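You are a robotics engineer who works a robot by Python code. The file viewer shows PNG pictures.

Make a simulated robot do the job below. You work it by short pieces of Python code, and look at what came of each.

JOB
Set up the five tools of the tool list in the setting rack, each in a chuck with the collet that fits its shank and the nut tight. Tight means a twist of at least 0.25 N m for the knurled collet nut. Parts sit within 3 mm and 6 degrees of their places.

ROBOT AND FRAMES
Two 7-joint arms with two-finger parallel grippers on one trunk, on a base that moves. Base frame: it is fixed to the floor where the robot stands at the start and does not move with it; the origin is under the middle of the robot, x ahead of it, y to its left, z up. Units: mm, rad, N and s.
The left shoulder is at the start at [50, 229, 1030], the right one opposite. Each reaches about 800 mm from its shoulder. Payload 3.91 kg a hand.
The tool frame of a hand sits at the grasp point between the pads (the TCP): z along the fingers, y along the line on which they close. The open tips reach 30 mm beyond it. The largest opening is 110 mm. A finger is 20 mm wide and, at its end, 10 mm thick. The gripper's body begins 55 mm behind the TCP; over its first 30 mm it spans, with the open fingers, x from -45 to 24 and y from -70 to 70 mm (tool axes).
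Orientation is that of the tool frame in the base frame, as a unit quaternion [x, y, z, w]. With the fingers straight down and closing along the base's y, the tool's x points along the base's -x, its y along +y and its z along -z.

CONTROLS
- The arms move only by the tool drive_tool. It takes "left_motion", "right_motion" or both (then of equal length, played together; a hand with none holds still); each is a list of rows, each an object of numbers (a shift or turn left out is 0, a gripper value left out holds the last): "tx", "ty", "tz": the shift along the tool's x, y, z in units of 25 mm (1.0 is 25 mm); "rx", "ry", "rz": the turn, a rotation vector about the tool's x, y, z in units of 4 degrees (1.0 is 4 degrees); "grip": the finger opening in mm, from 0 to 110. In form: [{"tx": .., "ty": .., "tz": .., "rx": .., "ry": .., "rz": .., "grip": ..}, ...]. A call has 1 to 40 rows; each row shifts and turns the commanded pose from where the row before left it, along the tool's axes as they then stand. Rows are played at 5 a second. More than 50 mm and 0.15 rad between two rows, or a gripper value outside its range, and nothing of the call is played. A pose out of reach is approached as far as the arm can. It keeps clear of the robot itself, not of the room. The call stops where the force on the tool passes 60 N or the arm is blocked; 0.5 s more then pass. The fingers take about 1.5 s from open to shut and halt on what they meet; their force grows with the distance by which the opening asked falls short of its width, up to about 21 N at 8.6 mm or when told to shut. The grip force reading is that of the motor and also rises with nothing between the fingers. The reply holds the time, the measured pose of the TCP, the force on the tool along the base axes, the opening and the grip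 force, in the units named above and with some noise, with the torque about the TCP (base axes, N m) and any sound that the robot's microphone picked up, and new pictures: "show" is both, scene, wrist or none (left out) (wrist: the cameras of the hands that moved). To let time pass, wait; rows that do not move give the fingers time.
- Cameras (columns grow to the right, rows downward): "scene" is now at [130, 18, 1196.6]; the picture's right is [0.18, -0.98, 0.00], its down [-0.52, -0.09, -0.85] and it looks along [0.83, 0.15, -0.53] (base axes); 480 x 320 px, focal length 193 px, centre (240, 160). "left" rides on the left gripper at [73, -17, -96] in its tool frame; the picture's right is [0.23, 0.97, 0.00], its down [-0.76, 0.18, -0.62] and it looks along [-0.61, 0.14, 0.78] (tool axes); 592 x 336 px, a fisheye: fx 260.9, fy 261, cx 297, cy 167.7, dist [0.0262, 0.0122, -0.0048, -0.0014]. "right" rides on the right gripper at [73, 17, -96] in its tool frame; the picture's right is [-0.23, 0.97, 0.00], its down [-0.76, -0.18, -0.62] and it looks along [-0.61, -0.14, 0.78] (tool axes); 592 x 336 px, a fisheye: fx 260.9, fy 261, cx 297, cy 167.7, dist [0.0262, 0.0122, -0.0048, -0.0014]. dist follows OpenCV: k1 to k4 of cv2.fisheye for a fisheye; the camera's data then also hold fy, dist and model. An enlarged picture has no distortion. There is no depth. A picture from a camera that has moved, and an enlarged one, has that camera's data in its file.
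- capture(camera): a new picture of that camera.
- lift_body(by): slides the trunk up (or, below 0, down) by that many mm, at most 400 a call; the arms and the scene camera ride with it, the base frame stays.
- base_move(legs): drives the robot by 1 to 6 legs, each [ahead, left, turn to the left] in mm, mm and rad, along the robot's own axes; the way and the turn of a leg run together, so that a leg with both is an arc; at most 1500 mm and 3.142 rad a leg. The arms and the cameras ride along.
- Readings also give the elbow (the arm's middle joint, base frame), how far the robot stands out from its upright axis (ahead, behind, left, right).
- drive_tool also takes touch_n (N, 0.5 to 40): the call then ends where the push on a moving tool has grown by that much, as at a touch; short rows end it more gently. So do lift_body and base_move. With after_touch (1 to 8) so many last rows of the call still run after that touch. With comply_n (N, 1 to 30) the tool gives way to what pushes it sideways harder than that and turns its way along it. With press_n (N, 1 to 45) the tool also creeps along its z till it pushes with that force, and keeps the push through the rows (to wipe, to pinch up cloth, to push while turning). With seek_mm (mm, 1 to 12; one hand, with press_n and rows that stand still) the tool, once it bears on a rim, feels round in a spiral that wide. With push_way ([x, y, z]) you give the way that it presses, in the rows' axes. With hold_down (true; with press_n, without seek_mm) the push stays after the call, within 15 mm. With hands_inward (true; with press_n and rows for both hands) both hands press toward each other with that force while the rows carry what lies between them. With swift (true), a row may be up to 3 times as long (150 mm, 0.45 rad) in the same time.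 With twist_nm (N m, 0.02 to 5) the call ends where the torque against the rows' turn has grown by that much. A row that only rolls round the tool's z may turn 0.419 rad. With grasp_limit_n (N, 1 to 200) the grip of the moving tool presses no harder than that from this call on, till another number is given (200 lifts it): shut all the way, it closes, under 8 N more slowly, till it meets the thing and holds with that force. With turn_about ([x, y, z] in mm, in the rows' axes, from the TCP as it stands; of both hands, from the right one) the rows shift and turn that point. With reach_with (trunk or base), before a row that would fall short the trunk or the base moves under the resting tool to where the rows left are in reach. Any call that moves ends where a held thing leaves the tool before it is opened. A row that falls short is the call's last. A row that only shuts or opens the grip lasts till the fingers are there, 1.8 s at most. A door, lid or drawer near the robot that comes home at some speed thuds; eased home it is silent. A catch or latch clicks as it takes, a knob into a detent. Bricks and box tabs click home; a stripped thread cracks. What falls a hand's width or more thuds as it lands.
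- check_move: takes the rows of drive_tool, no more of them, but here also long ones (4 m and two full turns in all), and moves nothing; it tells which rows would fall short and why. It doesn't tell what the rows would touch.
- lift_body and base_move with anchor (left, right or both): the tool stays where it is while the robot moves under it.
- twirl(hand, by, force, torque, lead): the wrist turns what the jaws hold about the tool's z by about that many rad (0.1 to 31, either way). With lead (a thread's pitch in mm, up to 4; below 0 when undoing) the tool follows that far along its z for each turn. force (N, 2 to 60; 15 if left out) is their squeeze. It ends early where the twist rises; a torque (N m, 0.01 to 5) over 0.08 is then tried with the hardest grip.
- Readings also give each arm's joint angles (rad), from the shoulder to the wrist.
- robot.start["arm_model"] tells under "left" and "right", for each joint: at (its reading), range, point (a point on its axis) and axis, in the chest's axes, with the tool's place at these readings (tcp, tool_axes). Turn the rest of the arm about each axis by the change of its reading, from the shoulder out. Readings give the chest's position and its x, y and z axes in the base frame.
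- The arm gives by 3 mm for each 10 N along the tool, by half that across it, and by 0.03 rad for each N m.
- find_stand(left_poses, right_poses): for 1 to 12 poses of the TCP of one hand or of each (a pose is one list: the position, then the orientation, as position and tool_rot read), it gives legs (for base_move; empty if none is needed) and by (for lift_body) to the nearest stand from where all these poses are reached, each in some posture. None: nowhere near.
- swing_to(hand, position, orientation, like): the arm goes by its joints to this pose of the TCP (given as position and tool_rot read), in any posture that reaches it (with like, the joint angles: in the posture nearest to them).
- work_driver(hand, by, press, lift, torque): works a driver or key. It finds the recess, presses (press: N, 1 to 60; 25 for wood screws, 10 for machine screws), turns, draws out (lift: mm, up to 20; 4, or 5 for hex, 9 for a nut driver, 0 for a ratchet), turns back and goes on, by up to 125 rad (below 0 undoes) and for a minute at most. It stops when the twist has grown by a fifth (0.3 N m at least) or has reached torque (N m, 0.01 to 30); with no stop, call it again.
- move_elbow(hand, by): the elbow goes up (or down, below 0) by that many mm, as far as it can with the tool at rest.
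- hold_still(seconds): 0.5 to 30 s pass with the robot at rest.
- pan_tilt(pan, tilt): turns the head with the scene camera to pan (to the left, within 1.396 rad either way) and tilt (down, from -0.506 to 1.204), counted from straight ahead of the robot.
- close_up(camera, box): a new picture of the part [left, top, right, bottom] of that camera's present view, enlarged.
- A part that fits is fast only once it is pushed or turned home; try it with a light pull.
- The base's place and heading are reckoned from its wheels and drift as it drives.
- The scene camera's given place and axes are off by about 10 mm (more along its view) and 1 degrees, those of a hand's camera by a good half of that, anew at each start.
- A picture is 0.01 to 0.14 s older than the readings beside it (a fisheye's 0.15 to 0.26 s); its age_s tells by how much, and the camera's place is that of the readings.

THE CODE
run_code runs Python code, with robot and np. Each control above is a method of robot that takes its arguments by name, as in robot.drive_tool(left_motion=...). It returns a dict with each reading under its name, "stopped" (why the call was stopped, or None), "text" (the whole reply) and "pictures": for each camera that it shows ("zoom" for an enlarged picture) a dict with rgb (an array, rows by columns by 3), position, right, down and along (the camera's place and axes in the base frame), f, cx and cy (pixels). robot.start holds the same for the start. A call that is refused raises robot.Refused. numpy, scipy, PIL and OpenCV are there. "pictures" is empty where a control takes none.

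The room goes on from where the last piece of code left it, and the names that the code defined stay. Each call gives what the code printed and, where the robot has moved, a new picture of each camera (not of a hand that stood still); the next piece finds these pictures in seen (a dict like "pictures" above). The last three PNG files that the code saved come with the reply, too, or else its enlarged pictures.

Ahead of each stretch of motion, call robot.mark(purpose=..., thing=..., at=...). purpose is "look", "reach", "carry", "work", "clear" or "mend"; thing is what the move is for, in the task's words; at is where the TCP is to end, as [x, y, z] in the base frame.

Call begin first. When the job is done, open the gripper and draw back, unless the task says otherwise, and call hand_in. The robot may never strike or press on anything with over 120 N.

Request:
begin()

```text
The code runs in /workdir/runs/start0.
clock: 0.0
left_position: [336.1, 245.6, 1141.6]
left_tool_rot: [0.0, 1.0, 0.0, 0.0]
left_force: [-0.4, 0.1, -0.2]
left_ft_torque: [0.04, 0.0, -0.01]
left_finger_gap: 109.8
left_gripper_force: 0.2
left_joint angles: [-0.194, 2.395, 0.794, 1.773, -0.663, 1.761, -2.419]
left_elbow: [109.4, 428.4, 1260.4]
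right_position: [469.1, -103.6, 1055.1]
right_tool_rot: [0.0, 1.0, 0.001, 0.0]
right_force: [0.7, 0.4, 0.3]
right_ft_torque: [0.01, 0.01, 0.02]
right_finger_gap: 110.0
right_gripper_force: 0.0
right_joint angles: [1.943, 0.435, -1.421, 1.429, 1.878, -1.911, 1.075]
right_elbow: [319.6, -342.1, 1139.2]
trunk travel left (down, up): [-250.0, 253.0]
robot x, y, heading: [0.4, -0.5, -0.002]
stands out: [515.0, 295.0, 504.0, 408.0]
chest position: [-1.2, -0.2, 1029.9]
chest axes: [[1.0, 0.0, 0.0], [0.0, 1.0, 0.0], [0.0, 0.0, 1.0]]
head pan, tilt: [0.178, 0.56]
at 0 s; pictures: scene, right, left
```

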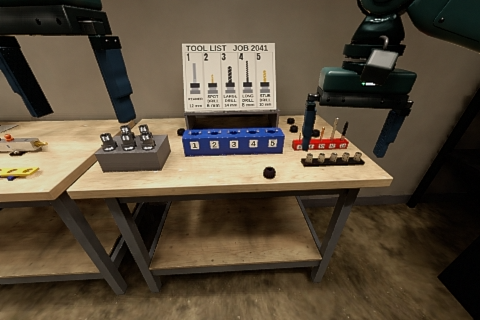

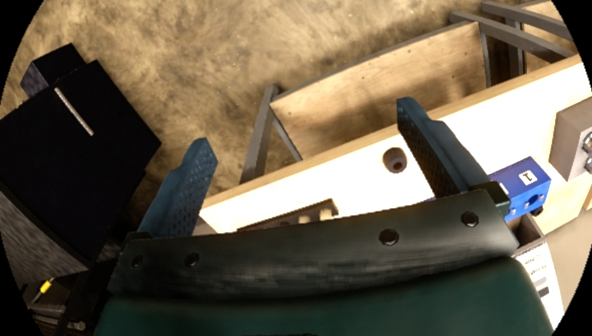

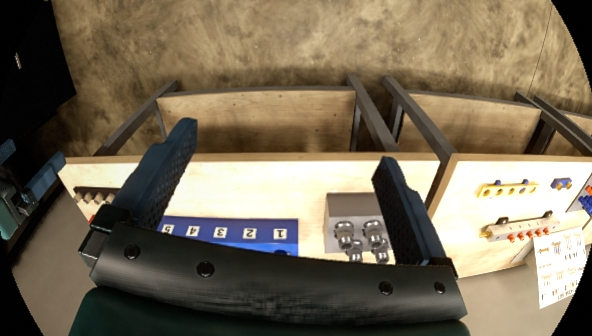

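```python
import pprint
print({k:v for k,v in robot.start.items() if k not in('pictures',)})
from PIL import Image
def save(p,name):
    Image.fromarray(p['rgb']).save(name)
for i,b in enumerate([[170,35,290,115],[90,115,180,180],[280,105,380,175]]):
    r=robot.close_up(camera='scene',box=b)
    p=r['pictures']['zoom']; print(p['rgb'].shape,{k:v for k,v in p.items() if k!='rgb'})
    save(p,f'z{i}.png')
```

```text
{'stopped': None, 'text': 'clock: 0.0\nleft_position: [336.1, 245.6, 1141.6]\nleft_tool_rot: [0.0, 1.0, 0.0, 0.0]\nleft_force: [-0.4, 0.1, -0.2]\nleft_ft_torque: [0.04, 0.0, -0.01]\nleft_finger_gap: 109.8\nleft_gripper_force: 0.2\nleft_joint angles: [-0.194, 2.395, 0.794, 1.773, -0.663, 1.761, -2.419]\nleft_elbow: [109.4, 428.4, 1260.4]\nright_position: [469.1, -103.6, 1055.1]\nright_tool_rot: [0.0, 1.0, 0.001, 0.0]\nright_force: [0.7, 0.4, 0.3]\nright_ft_torque: [0.01, 0.01, 0.02]\nright_finger_gap: 110.0\nright_gripper_force: 0.0\nright_joint angles: [1.943, 0.435, -1.421, 1.429, 1.878, -1.911, 1.075]\nright_elbow: [319.6, -342.1, 1139.2]\ntrunk travel left (down, up): [-250.0, 253.0]\nrobot x, y, heading: [0.4, -0.5, -0.002]\nstands out: [515.0, 295.0, 504.0, 408.0]\nchest position: [-1.2, -0.2, 1029.9]\nchest axes: [[1.0, 0.0, 0.0], [0.0, 1.0, 0.0], [0.0, 0.0, 1.0]]\nhead pan, tilt: [0.178, 0.56]', 'clock': 0.0, 'left_position': [336.1, 245.6, 1141.6], 'left_tool_rot': [0.0, 1.0, 0.0, 0.0], 'left_force': [-0.4, 0.1, -0.2], 'left_ft_torque': [0.04, 0.0, -0.01], 'left_finger_gap': 109.8, 'left_gripper_force': 0.2, 'left_joint angles': [-0.194, 2.395, 0.794, 1.773, -0.663, 1.761, -2.419], 'left_elbow': [109.4, 428.4, 1260.4], 'right_position': [469.1, -103.6, 1055.1], 'right_tool_rot': [0.0, 1.0, 0.001, 0.0], 'right_force': [0.7, 0.4, 0.3], 'right_ft_torque':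 [0.01, 0.01, 0.02], 'right_finger_gap': 110.0, 'right_gripper_force': 0.0, 'right_joint angles': [1.943, 0.435, -1.421, 1.429, 1.878, -1.911, 1.075], 'right_elbow': [319.6, -342.1, 1139.2], 'trunk travel left (down, up)': [-250.0, 253.0], 'robot x, y, heading': [0.4, -0.5, -0.002], 'stands out': [515.0, 295.0, 504.0, 408.0], 'chest position': [-1.2, -0.2, 1029.9], 'chest axes': [[1.0, 0.0, 0.0], [0.0, 1.0, 0.0], [0.0, 0.0, 1.0]], 'head pan, tilt': [0.178, 0.56], 'arm_model': {'left': {'at': [-0.19373, 2.39494, 0.79378, 1.77325, -0.66305, 1.76034, -2.41903], 'range': [[-1.15192, 2.96706], [-0.40143, 2.56563], [-2.56563, 2.56563], [0.03491, 2.51327], [-2.86234, 2.86234], [-2.00713, 2.00713], [-3.00197, 3.00197]], 'point': [[50.0, 164.6, 0.0], [50.0, 229.0, 0.0], [63.1, 292.2, 67.0], [109.4, 429.1, 230.1], [186.1, 378.0, 263.6], [336.4, 245.5, 302.1], [336.4, 245.5, 247.1]], 'axis': [[0.0, -1.0, 0.0], [0.9813, 0.0, -0.1925], [-0.1413, -0.6792, -0.7202], [0.6079, 0.5146, -0.6046], [-0.7369, 0.6492, -0.1884], [0.661, 0.7504, -0.0002], [0.0001, 0.0001, 1.0]], 'slides': [False, False, False, False, False, False, False], 'tcp': [336.4, 245.5, 112.1], 'tool_axes': [[-1.0, -0.0003, 0.0001], [-0.0003, 1.0, -0.0001], [-0.0001, -0.0001, -1.0]]}, 'right': {'at': [1.94255, 0.43494, -1.4207, 1.43012, 1.87885, -1.91114, 1.07512], 'range': [[-1.15192, 2.96706], [-0.40143, 2.56563], [-2.56563, 2.56563], [0.03491, 2.51327], [-2.86234, 2.86234], [-2.00713, 2.00713], [-3.00197, 3.00197]], 'point': [[50.0, -164.6, 0.0], [50.0, -229.0, 0.0], [128.6, -268.2, 30.6], [318.6, -341.7, 107.9], [377.5, -273.0, 145.7], [469.1, -103.9, 213.8], [469.1, -103.9, 158.8]], 'axis': [[0.0, -1.0, 0.0], [0.3632, 0.0, -0.9317], [0.845, -0.4213, 0.3294], [-0.4178, -0.1356, 0.8984], [0.4489, 0.8288, 0.3339], [0.8794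, -0.4761, -0.0004], [-0.0003, 0.0002, -1.0]], 'slides': [False, False, False, False, False, False, False], 'tcp': [469.0, -103.8, 23.8], 'tool_axes': [[-1.0, 0.0006, 0.0003], [0.0006, 1.0, 0.0002], [-0.0003, 0.0002, -1.0]]}}}
(320, 480, 3) {'position': array([ 130. ,   18. , 1196.6]), 'right': array([ 0.1766, -0.9843,  0.    ]), 'down': array([-0.523 , -0.0939, -0.8472]), 'along': array([ 0.8338,  0.1496, -0.5313]), 'f': 772.1, 'cx': 280.0, 'cy': 500.0, 'age_s': 0.134}
(320, 480, 3) {'position': array([ 130. ,   18. , 1196.6]), 'right': array([ 0.1766, -0.9843,  0.    ]), 'down': array([-0.523 , -0.0939, -0.8472]), 'along': array([ 0.8338,  0.1496, -0.5313]), 'f': 950.2, 'cx': 756.9, 'cy': 221.5, 'age_s': 0.134}
(320, 480, 3) {'position': array([ 130. ,   18. , 1196.6]), 'right': array([ 0.1766, -0.9843,  0.    ]), 'down': array([-0.523 , -0.0939, -0.8472]), 'along': array([ 0.8338,  0.1496, -0.5313]), 'f': 882.3, 'cx': -171.4, 'cy': 251.4, 'age_s': 0.134}
at 0 s; pictures: z0.png, z1.png, z2.png
```

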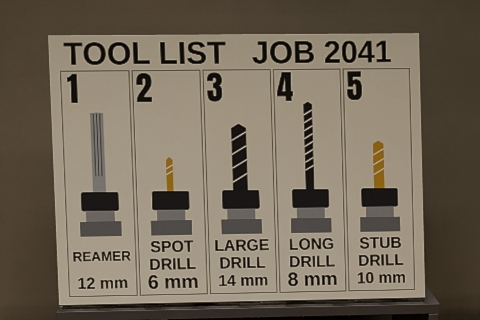

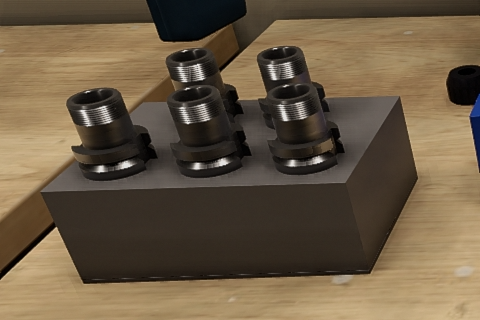

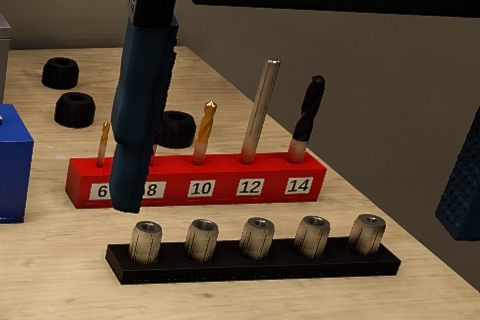

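```python
def zoom(cam,b,name=None,scale=2):
    r=robot.close_up(camera=cam,box=b)
    p=r['pictures']['zoom']
    if name:
        im=Image.fromarray(p['rgb']); im=im.resize((im.width*scale,im.height*scale),Image.LANCZOS); im.save(name)
    return p
Z={}
Z['rack']=zoom('scene',[172,100,292,180],'z0.png')
Z['col']=zoom('scene',[295,135,370,185],'z1.png')
Z['all']=zoom('scene',[60,40,400,266],'z2.png')
```

```text
at 0 s; pictures: z0.png, z1.png, z2.png
```

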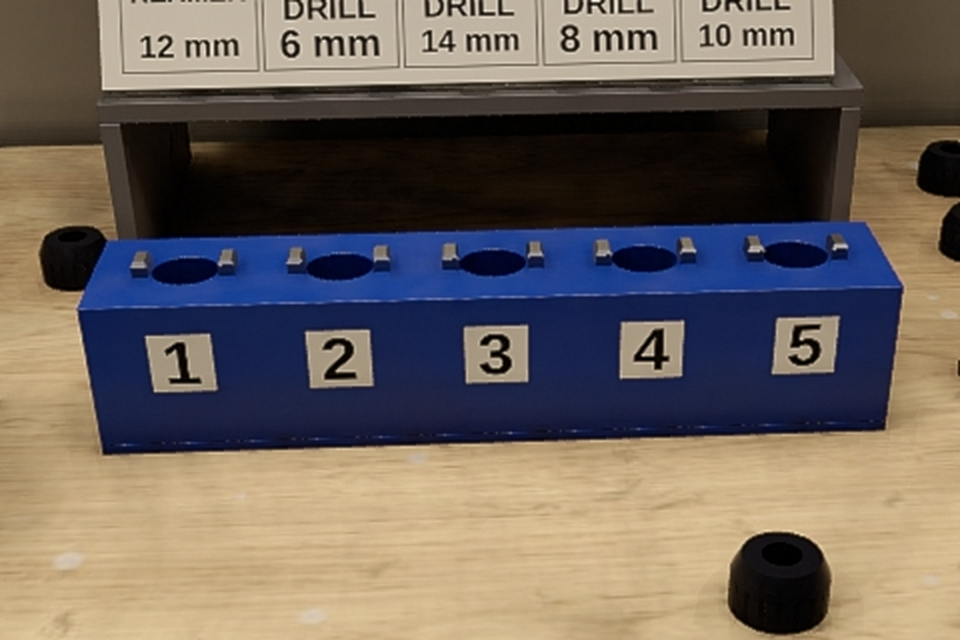

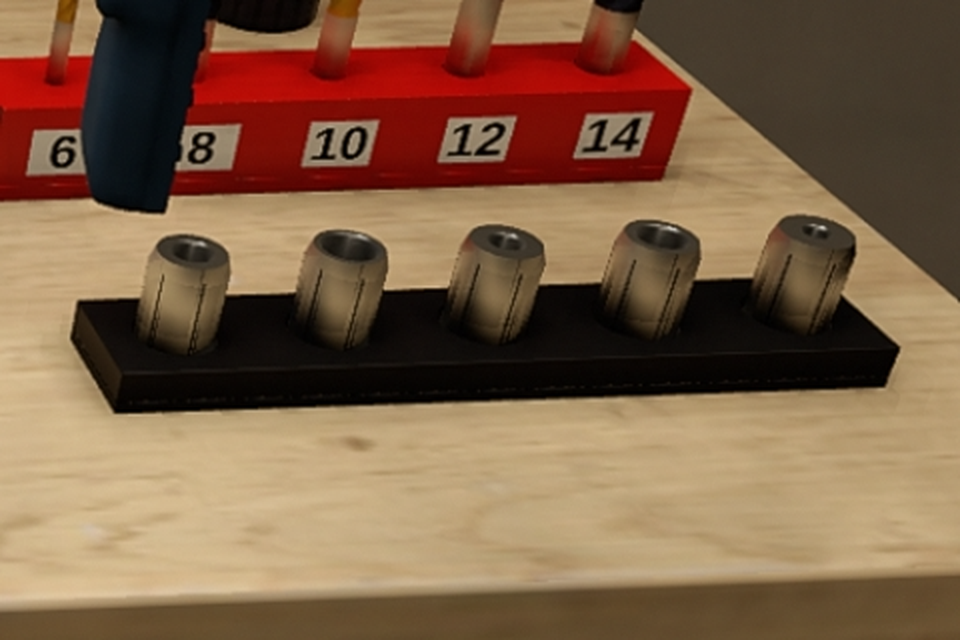

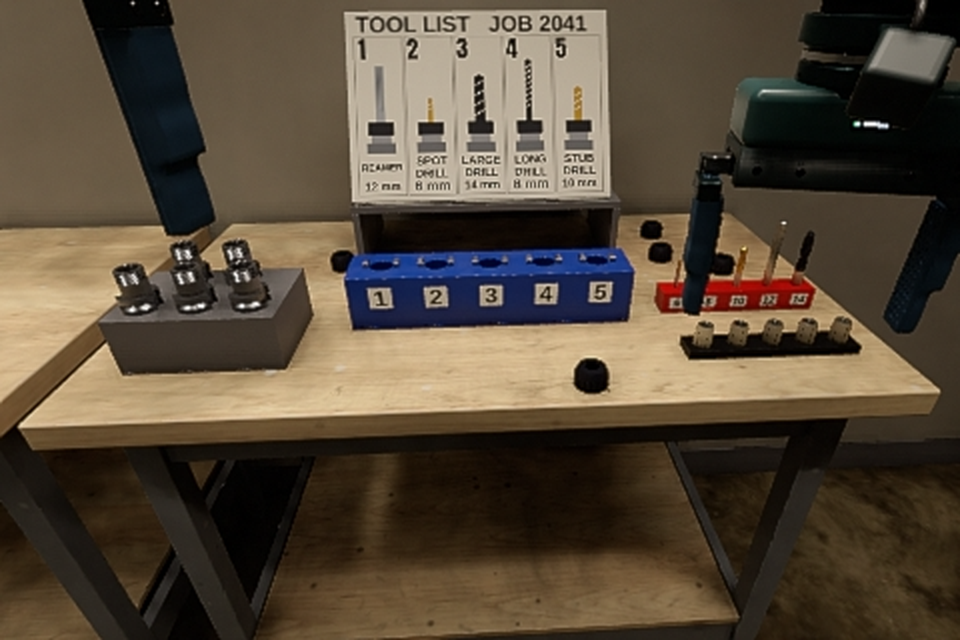

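```python
for c in ['left','right']:
    p=robot.capture(camera=c)['pictures'][c]; Z[c+'0']=p
    print({k:v for k,v in p.items() if k!='rgb'})
Z['L1']=zoom('left',[300,175,420,275],'z0.png')
Z['L2']=zoom('left',[150,190,320,280],'z1.png')
Z['R1']=zoom('right',[360,80,592,235],'z2.png')
for k in ['L1','L2','R1']: print(k,Z[k]['rgb'].shape,{a:v for a,v in Z[k].items() if a!='rgb'})
```

```text
{'position': array([ 262.5,  228.2, 1236.9]), 'right': array([-2.282e-01,  9.736e-01, -8.000e-04]), 'down': array([0.7619, 0.1791, 0.6224]), 'along': array([ 0.6062,  0.1414, -0.7826]), 'f': 260.9, 'cx': 297.0, 'cy': 167.7, 'fy': 261.0, 'dist': array([ 0.0262,  0.0122, -0.0048, -0.0014]), 'model': 'fisheye', 'age_s': 0.208}
{'position': array([ 396.5,  -88. , 1149.7]), 'right': array([2.301e-01, 9.732e-01, 2.000e-04]), 'down': array([ 0.7617, -0.1802,  0.6223]), 'along': array([ 0.6057, -0.1431, -0.7827]), 'f': 260.9, 'cx': 297.0, 'cy': 167.7, 'fy': 261.0, 'dist': array([ 0.0262,  0.0122, -0.0048, -0.0014]), 'model': 'fisheye', 'age_s': 0.242}
L1 (592, 592, 3) {'position': array([ 262.5,  228.2, 1236.9]), 'right': array([-2.282e-01,  9.736e-01, -8.000e-04]), 'down': array([0.7619, 0.1791, 0.6224]), 'along': array([ 0.6062,  0.1414, -0.7826]), 'f': 1128.4, 'cx': -13.1, 'cy': 16.3, 'age_s': 0.208}
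L2 (592, 592, 3) {'position': array([ 262.5,  228.2, 1236.9]), 'right': array([-2.282e-01,  9.736e-01, -8.000e-04]), 'down': array([0.7619, 0.1791, 0.6224]), 'along': array([ 0.6062,  0.1414, -0.7826]), 'f': 777.8, 'cx': 518.8, 'cy': 64.4, 'age_s': 0.208}
R1 (592, 592, 3) {'position': array([ 396.5,  -88. , 1149.7]), 'right': array([2.301e-01, 9.732e-01, 2.000e-04]), 'down': array([ 0.7617, -0.1802,  0.6223]), 'along': array([ 0.6057, -0.1431, -0.7827]), 'f': 227.7, 'cx': 103.5, 'cy': 488.2, 'age_s': 0.242}
at 0 s; pictures: z0.png, z1.png, z2.png
```

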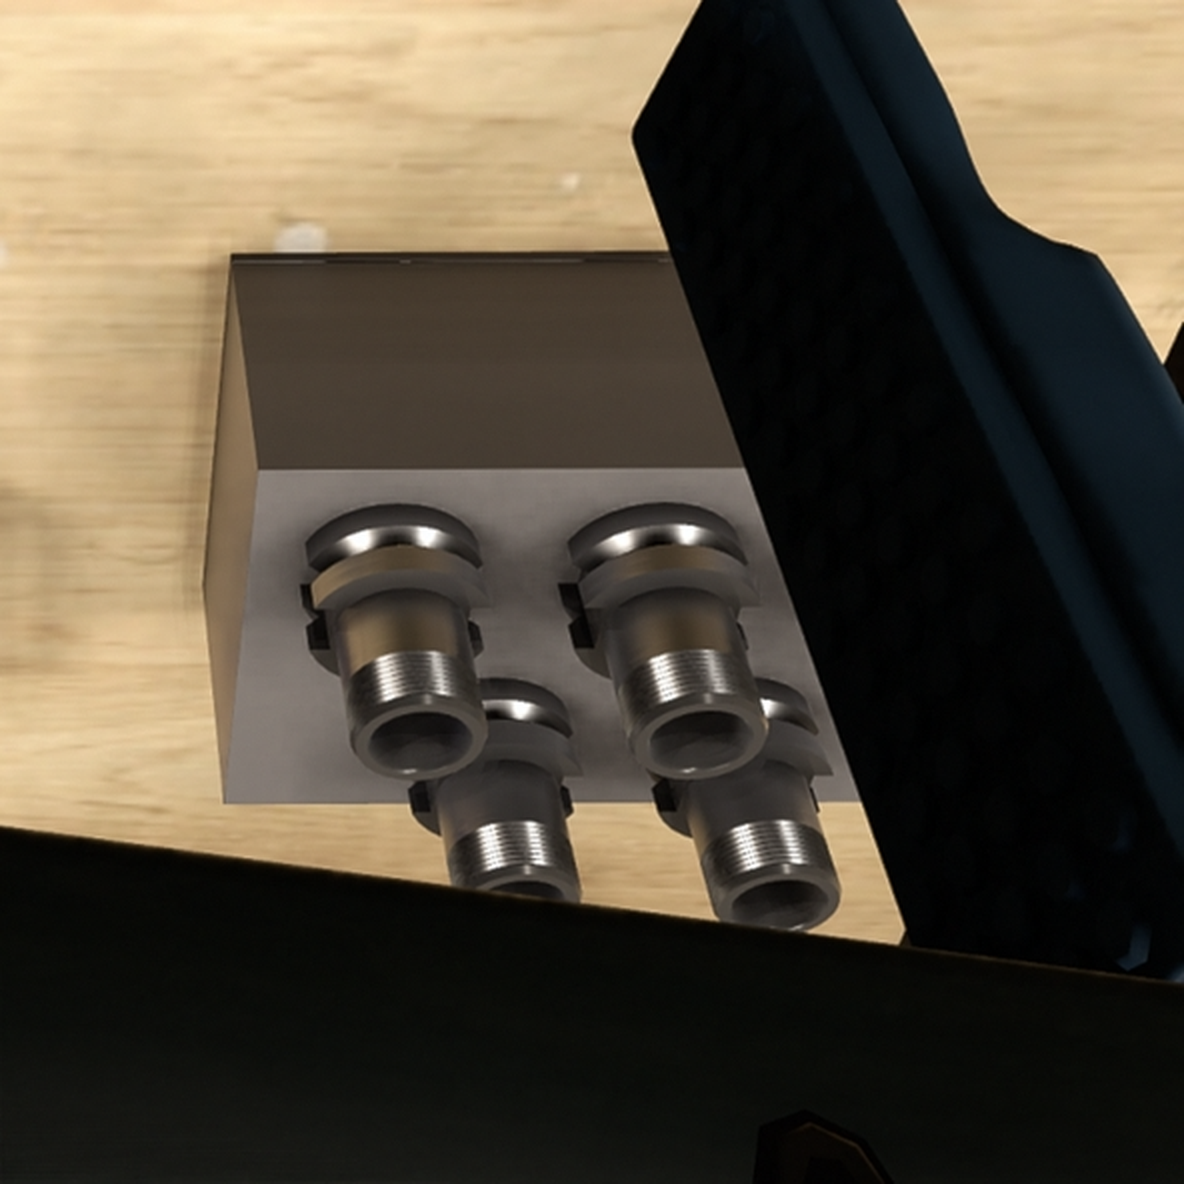

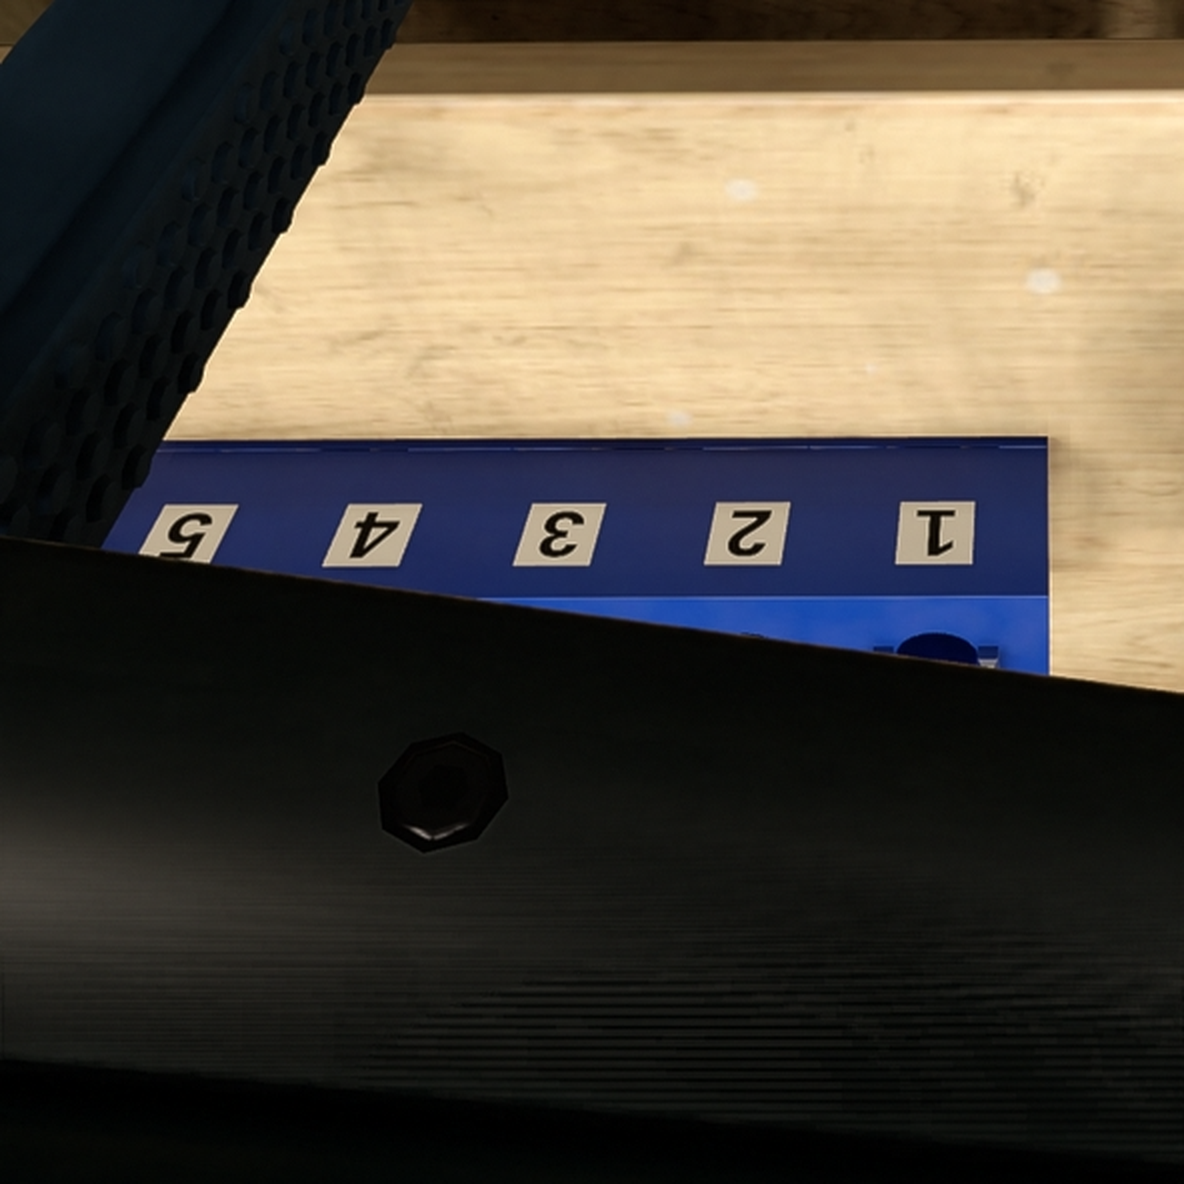

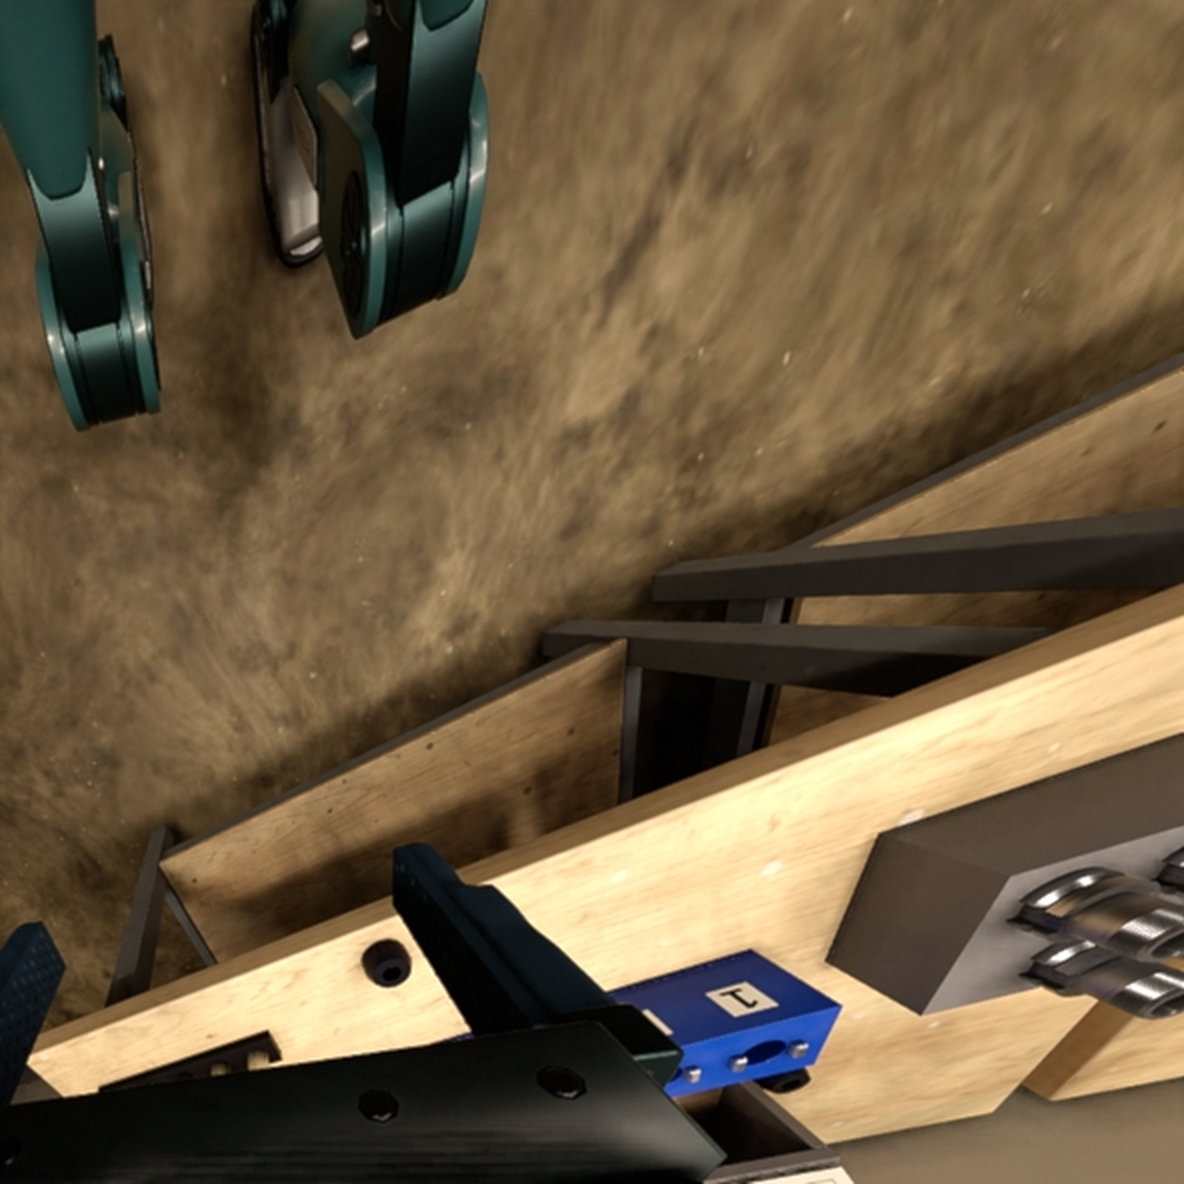

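```python
import cv2
from scipy.spatial.transform import Rotation as Rot
from scipy.optimize import least_squares
np.set_printoptions(precision=2,suppress=True,linewidth=160)
def ray(p,u,v):
    if p.get('model')=='fisheye':
        K=np.array([[p['f'],0,p['cx']],[0,p['fy'],p['cy']],[0,0,1.]])
        x,y=cv2.fisheye.undistortPoints(np.array([[[u,v]]],float),K,np.array(p['dist'],float)).ravel()
    else: x,y=(u-p['cx'])/p['f'],(v-p['cy'])/p['f']
    d=x*np.array(p['right'])+y*np.array(p['down'])+np.array(p['along'])
    return np.array(p['position'],float),d/np.linalg.norm(d)
def proj(p,X):
    d=np.array(X,float)-p['position']; c=np.array([d@p['right'],d@p['down'],d@p['along']])
    if p.get('model')=='fisheye':
        K=np.array([[p['f'],0,p['cx']],[0,p['fy'],p['cy']],[0,0,1.]])
        return cv2.fisheye.distortPoints(np.array([[c[:2]/c[2]]]),K,np.array(p['dist'],float)).ravel()
    return np.array([p['cx']+p['f']*c[0]/c[2],p['cy']+p['f']*c[1]/c[2]])
def tri(obs):
    A=np.zeros((3,3));b=np.zeros(3);R=[]
    for p,u,v in obs:
        o,d=ray(p,u,v);M=np.eye(3)-np.outer(d,d);A+=M;b+=M@o;R.append((o,M))
    X=np.linalg.solve(A,b)
    return X,np.array([np.linalg.norm(M@(X-o)) for o,M in R])
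def onz(p,u,v,z):
    o,d=ray(p,u,v);return o+d*(z-o[2])/d[2]
Z['blk']=zoom('scene',[90,115,180,180],'z0.png')
def T(*o): return tri([(Z[k],u/2,v/2) for k,u,v in o])
print('rack FLB',T(('rack',103,454),('L2',1048,437),('R1',750,950)))
print('rack FLT',T(('rack',79,309),('L2',1049,597),('R1',839,1004)))
print('spot1',T(('rack',68,561),('L2',1043,281),('R1',771,868)))
print('spot2',T(('rack',313,616),('L2',741,189),('R1',621,876)))
print('blk FRB',T(('blk',741,545),('L1',232,254),('R1',881,832)))
print('blk FRT',T(('blk',692,366),('L1',259,469),('R1',1009,877)))
print('blk BRT',T(('blk',802,192),('L1',224,802),('R1',921,1013)))
print('chuck FR top',T(('blk',587,186),('L1',418,740)))
print('chuck FM top',T(('blk',387,190),('L1',700,740)))
print('nut top',T(('rack',781,554),('R1',393,970)))
```

```text
rack FLB (array([754.77, 352.57, 797.95]), array([8.49, 8.02, 0.75]))
rack FLT (array([753.73, 351.76, 877.47]), array([6.8 , 7.81, 1.42]))
spot1 (array([665.06, 329.66, 797.37]), array([9.12, 9.24, 0.53]))
spot2 (array([644.58, 209.52, 797.62]), array([8.4 , 8.86, 1.49]))
blk FRB (array([647.61, 393.88, 800.28]), array([9.14, 9.14, 0.7 ]))
blk FRT (array([648.94, 394.55, 874.17]), array([9.19, 8.47, 0.78]))
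blk BRT (array([781.98, 425.1 , 876.13]), array([7.03, 7.67, 1.01]))
chuck FR top (array([666.7 , 431.2 , 931.05]), array([8.27, 8.27]))
chuck FM top (array([649.27, 492.67, 932.63]), array([9., 9.]))
nut top (array([678.4 ,  15.79, 823.42]), array([2.39, 2.39]))
at 0 s; pictures: z0.png
```

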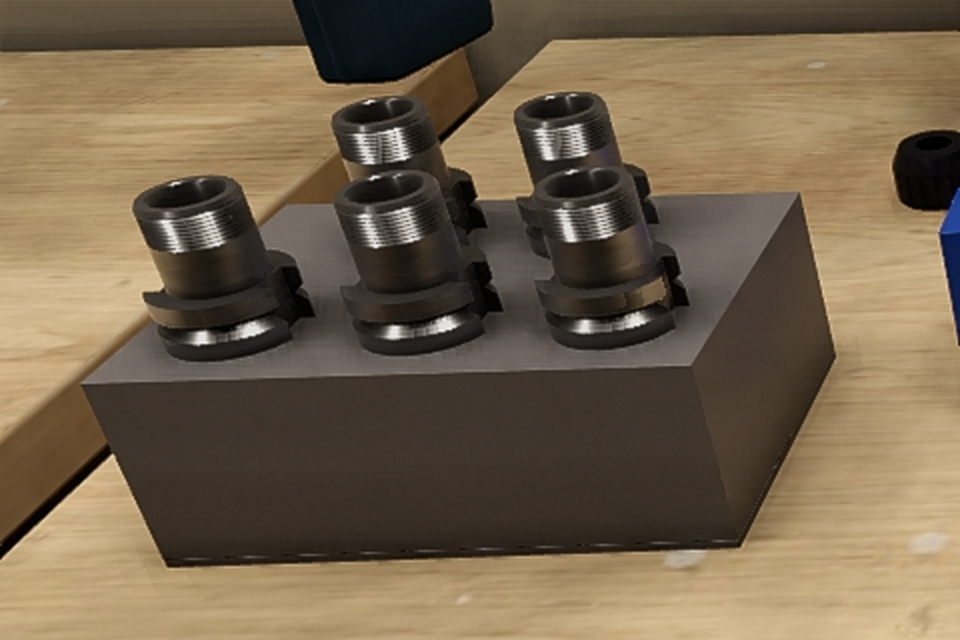

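```python
Z['red']=zoom('scene',[280,105,380,175],'z0.png')
S=robot.capture(camera='scene')['pictures']['scene'];Z['S0']=S
zt=798
def P(k,u,v,z,s=2): return onz(Z[k],u/s,v/s,z)
for n,a in dict(rackFLB=('rack',103,454,zt),rackFRB=('rack',885,429,zt),rackFLT=('rack',79,309,877),rackFRT=('rack',902,287,877),rackBRT=('rack',864,223,877),rackBLT=('rack',107,241,877),
 h1=('rack',185,269,877),h2=('rack',339,266,877),h3=('rack',492,262,877),h4=('rack',645,259,877),h5=('rack',796,255,877),
 edgeL=('all',21,428,zt),edgeR=('all',940,392,zt),backR=('all',732,214,zt),backL=('all',228,222,zt),
 nutF=('rack',781,554,zt+24),nutL=('rack',73,235,zt+24),nutR1=('all',651,223,zt+24),nutR2=('all',660,246,zt+24),nutR3=('all',723,256,zt+24),
 colFL=('col',116,412,zt),colFR=('col',887,385,zt),redFR=('col',664,179,zt),
 legL=('S0',157*2,292*2,0),legR=('S0',320*2,281*2,0),blkFLB=('blk',168,567,zt),blkFRB=('blk',741,545,zt)).items():
    print(n,P(*a))
for u,v in [(360,335),(120,420)]:
    for z in (0,100,200): print(z,P('R1',u,v,z))
for nm,(u,v) in dict(legfloorL=(545,645),legfloorR=(160,830)).items(): print(nm,P('R1',u,v,0))
print(tri([(Z['R1'],625/2,640/2),(Z['S0'],150,268)]))
```

```text
rackFLB [740.71 351.26 798.  ]
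rackFRB [834.88 -33.21 798.  ]
rackFLT [742.59 351.42 877.  ]
rackFRT [836.27 -32.23 877.  ]
rackBRT [914.   -13.73 877.  ]
rackBLT [820.65 371.55 877.  ]
h1 [794.68 318.93 877.  ]
h2 [811.71 244.47 877.  ]
h3 [829.98 170.16 877.  ]
h4 [847.22  94.9  877.  ]
h5 [865.67  20.08 877.  ]
edgeL [482.61 622.88 798.  ]
edgeR [ 731.13 -398.04  798.  ]
backR [1349.32 -258.53  798.  ]
backL [1110.01  791.84  798.  ]
nutF [677.49  14.09 822.  ]
nutL [944.46 456.63 822.  ]
nutR1 [1192.7   -76.45  822.  ]
nutR2 [1075.52  -87.34  822.  ]
nutR3 [1048.97 -191.14  822.  ]
colFL [ 748.2  -109.89  798.  ]
colFR [ 802.34 -332.46  798.  ]
redFR [ 923.51 -303.93  798.  ]
legL [561.09 566.     0.  ]
legR [ 782.23 -339.33    0.  ]
blkFLB [588.42 589.16 798.  ]
blkFRB [637.2  394.52 798.  ]
0 [126.38 215.29   0.  ]
100 [149.88 188.91 100.  ]
200 [173.37 162.53 200.  ]
0 [ 121.65 -169.11    0.  ]
100 [ 145.55 -162.05  100.  ]
200 [ 169.46 -155.    200.  ]
legfloorL [603.27 573.07   0.  ]
legfloorR [ 790.84 -305.14    0.  ]
(array([583.97, 569.46, 213.35]), array([7.57, 7.57]))
at 0 s; pictures: z0.png
```

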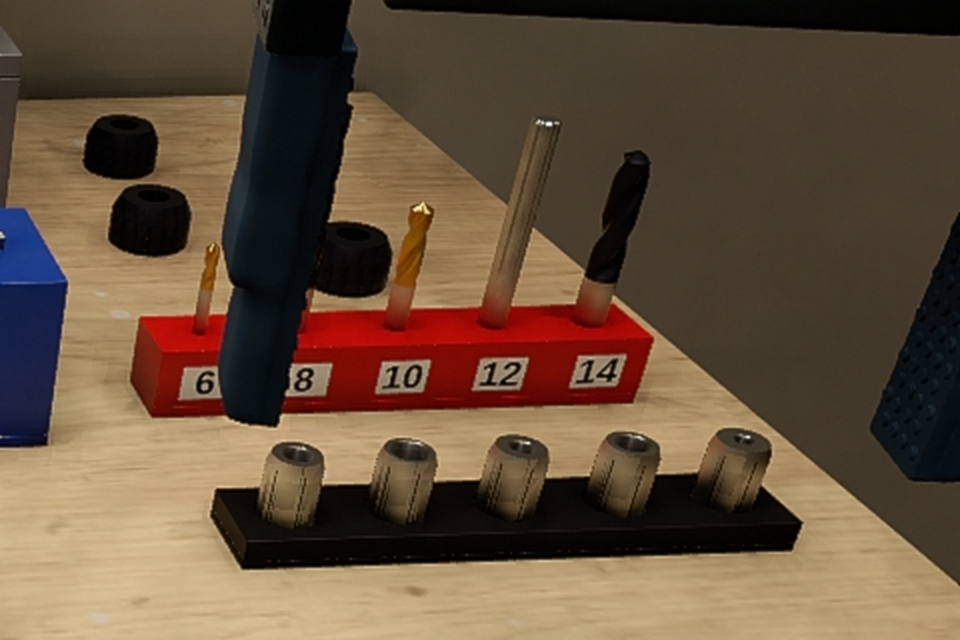

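```python
Z['L3']=zoom('left',[60,0,400,120],'z0.png',1)
Z['R3']=zoom('right',[200,0,560,120],'z1.png',1)
for k in ['L3','R3']: print(k,Z[k]['f'],Z[k]['cx'],Z[k]['cy'])
th=0.235
def Rdown(yaw,tilt=0):
    # fingers down, closing along base y turned by yaw; tilt>0 leans the fingertips ahead
    return Rot.from_euler('z',yaw)*Rot.from_euler('y',-tilt)*Rot.from_quat([0,1,0,0])
def pose(p,R): return list(map(float,p))+list(map(float,R.as_quat()))
print(robot.find_stand(right_poses=[pose([1192,-76,835],Rdown(th))]))
print(robot.find_stand(right_poses=[pose([1192,-76,835],Rdown(th,0.6))]))
print(robot.find_stand(left_poses=[pose([944,456,835],Rdown(th))]))
```

```text
L3 298.6 448.8 482.7
R3 228.3 102.2 489.4
{'stopped': None, 'text': 'legs: [[450.0, -300.0, 0.0], [0.0, 0.0, 1.571]]\nby: 0.0', 'legs': [[450.0, -300.0, 0.0], [0.0, 0.0, 1.571]], 'by': 0.0, 'pictures': {}}
{'stopped': None, 'text': 'legs: [[375.0, 0.0, 0.0], [0.0, 0.0, 1.047]]\nby: 0.0', 'legs': [[375.0, 0.0, 0.0], [0.0, 0.0, 1.047]], 'by': 0.0, 'pictures': {}}
{'stopped': None, 'text': 'legs: [[300.0, 225.0, 0.0], [0.0, 0.0, -0.524]]\nby: 0.0', 'legs': [[300.0, 225.0, 0.0], [0.0, 0.0, -0.524]], 'by': 0.0, 'pictures': {}}
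at 0 s; pictures: scene, z0.png, z1.png
```

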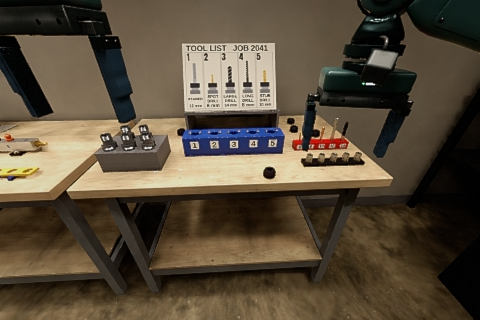

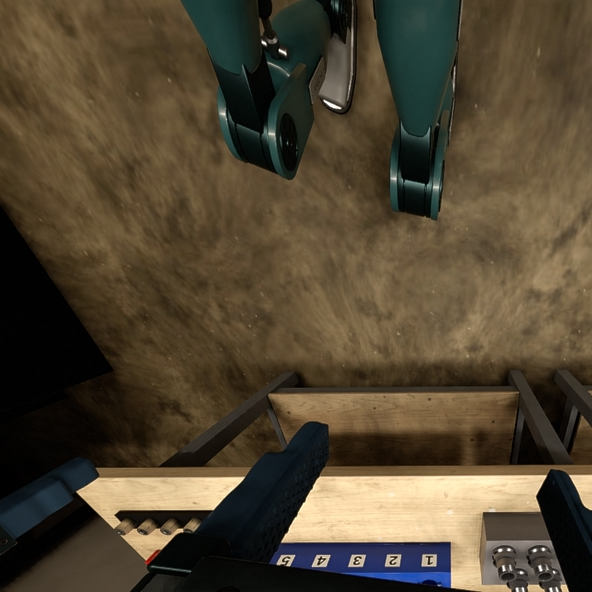

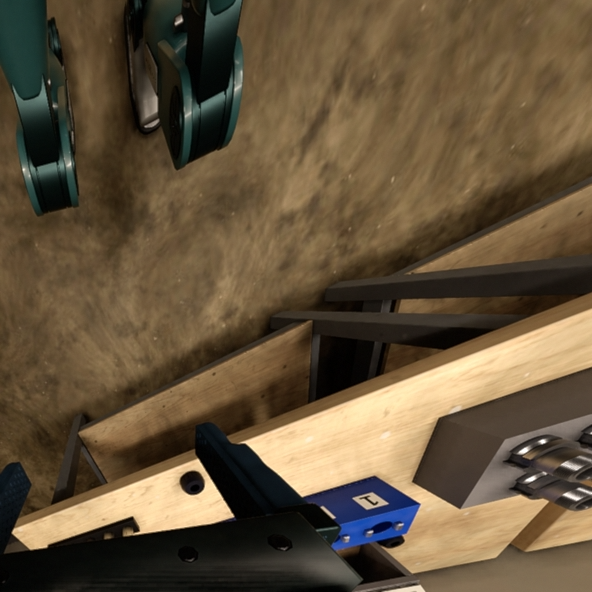

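```python
print(tri([(Z['L3'],268,172),(Z['R3'],58,212)]))
print(tri([(Z['L3'],416,214),(Z['R3'],203,158)]))
AM=robot.start['arm_model']
def fk(h,q,full=False):
    m=AM[h];Rm=np.eye(3);t=np.zeros(3);pts=[]
    for i in range(7):
        ax=np.array(m['axis'][i]);p=np.array(m['point'][i])
        pts.append(Rm@p+t)
        Ri=Rot.from_rotvec(ax/np.linalg.norm(ax)*(q[i]-m['at'][i])).as_matrix()
        t=Rm@(p-Ri@p)+t;Rm=Rm@Ri
    X=Rm@np.array(m['tcp'])+t;Rt=Rm@np.array(m['tool_axes']).T
    return (X,Rt,pts) if full else (X,Rt)
def ik(h,X,R,q0,w=0.0):
    rg=np.array(AM[h]['range']);Rm=R.as_matrix()
    def f(q):
        x,r=fk(h,q);return np.r_[x-X,200*Rot.from_matrix(r@Rm.T).as_rotvec(),w*(q-q0)]
    s=least_squares(f,np.clip(q0,rg[:,0]+.031,rg[:,1]-.031),bounds=(rg[:,0]+.03,rg[:,1]-.03))
    return s.x,np.linalg.norm(s.fun[:6])
for h in ('left','right'):
    q0=np.array(AM[h]['at']);sg=1 if h=='left' else -1
    for dz in (-190,-120):
      for tilt in (0,.5):
        out=[]
        for x in range(300,800,25):
            q,e=ik(h,np.array([x,229*sg,dz]),Rdown(0,tilt),q0,.01); 
            if e<1: out.append(x)
        print(h,dz,tilt,out[0],out[-1])
```

```text
(array([ 229.32, -138.35,  419.13]), array([6.39, 6.39]))
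(array([226.93, 150.  , 421.14]), array([2.81, 2.81]))
left -190 0 300 500
left -190 0.5 375 600
left -120 0 300 525
left -120 0.5 375 625
right -190 0 300 650
right -190 0.5 375 750
right -120 0 300 650
right -120 0.5 375 750
at 0 s; pictures: none, as the robot has not moved
```

```python
LAST={}
def upd(r,show=True):
    for k,v in r.items():
        if k not in('pictures','text'): LAST[k]=v
    if show: print(r['text'])
    return r
upd(robot.start,False)
robot.mark(purpose='reach',thing='the chucks, collets, tools and nuts on the bench',at=[699,369,1262])
r=upd(robot.lift_body(by=120),False); print(r['stopped'],r['chest position'])
r=upd(robot.base_move(legs=[[434,0,0.235]]),False); print(r['stopped'])
robot.mark(purpose='look',thing='the setting rack and the parts',at=r['left_position'])
r=upd(robot.pan_tilt(pan=0.0,tilt=0.95))
```

```text
None [-0.5, -0.6, 1149.3]
stopped in leg 1: the robot was blocked (the scanner: something stands in the base's way); the commanded pose is now the measured one
clock: 10.1
left_position: [667.9, 350.0, 1262.6]
left_tool_rot: [-0.105, 0.995, 0.0, 0.0]
left_force: [-0.2, 0.5, -0.6]
left_ft_torque: [-0.01, 0.01, -0.03]
left_finger_gap: 109.8
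left_gripper_force: 0.2
left_joint angles: [-0.194, 2.395, 0.794, 1.773, -0.663, 1.761, -2.419]
left_elbow: [407.8, 484.9, 1379.1]
right_position: [869.8, 35.5, 1174.5]
right_tool_rot: [-0.103, 0.995, -0.001, 0.0]
right_force: [-1.4, 0.1, -0.1]
right_ft_torque: [0.0, -0.01, 0.03]
right_finger_gap: 110.0
right_gripper_force: 0.1
right_joint angles: [1.944, 0.435, -1.422, 1.429, 1.88, -1.911, 1.075]
right_elbow: [770.6, -228.2, 1260.2]
trunk travel left (down, up): [-370.0, 133.0]
robot x, y, heading: [389.0, 43.6, 0.21]
stands out: [515.0, 295.0, 504.0, 408.0]
chest position: [388.8, 41.5, 1149.7]
chest axes: [[0.9786, 0.2059, 0.0], [-0.2059, 0.9786, 0.0], [0.0, 0.0, 1.0]]
head pan, tilt: [0.002, 0.948]
stops so far: 1
at 10 s; pictures: scene, right, left
```

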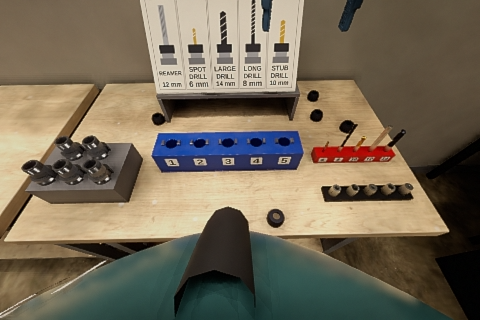

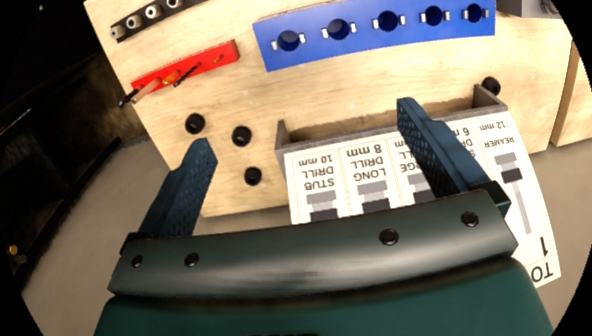

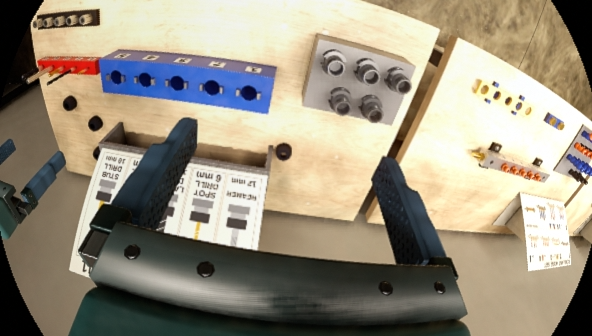

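```python
POSE={}
def grab(key,cam,b,name=None,scale=2):
    r=robot.close_up(camera=cam,box=b); p=r['pictures']['zoom']; p['cam']=cam
    if cam!='scene':
        p['tcp']=np.array(r.get(cam+'_position',LAST[cam+'_position'])); p['q']=np.array(r.get(cam+'_tool_rot',LAST[cam+'_tool_rot']))
    Z[key]=p
    if name:
        im=Image.fromarray(p['rgb']); im=im.resize((im.width*scale,im.height*scale),Image.BICUBIC); im.save(name)
    return r
r=grab('s_rack','scene',[145,90,310,200],'z0.png',3); print(r['text'])
grab('s_blk','scene',[15,120,150,210],'z1.png',3)
grab('s_red','scene',[300,115,435,205],'z2.png',3);
```

```text
2.91 times; it has an f, cx and cy of its own
at 10 s; pictures: z0.png, z1.png, z2.png
```

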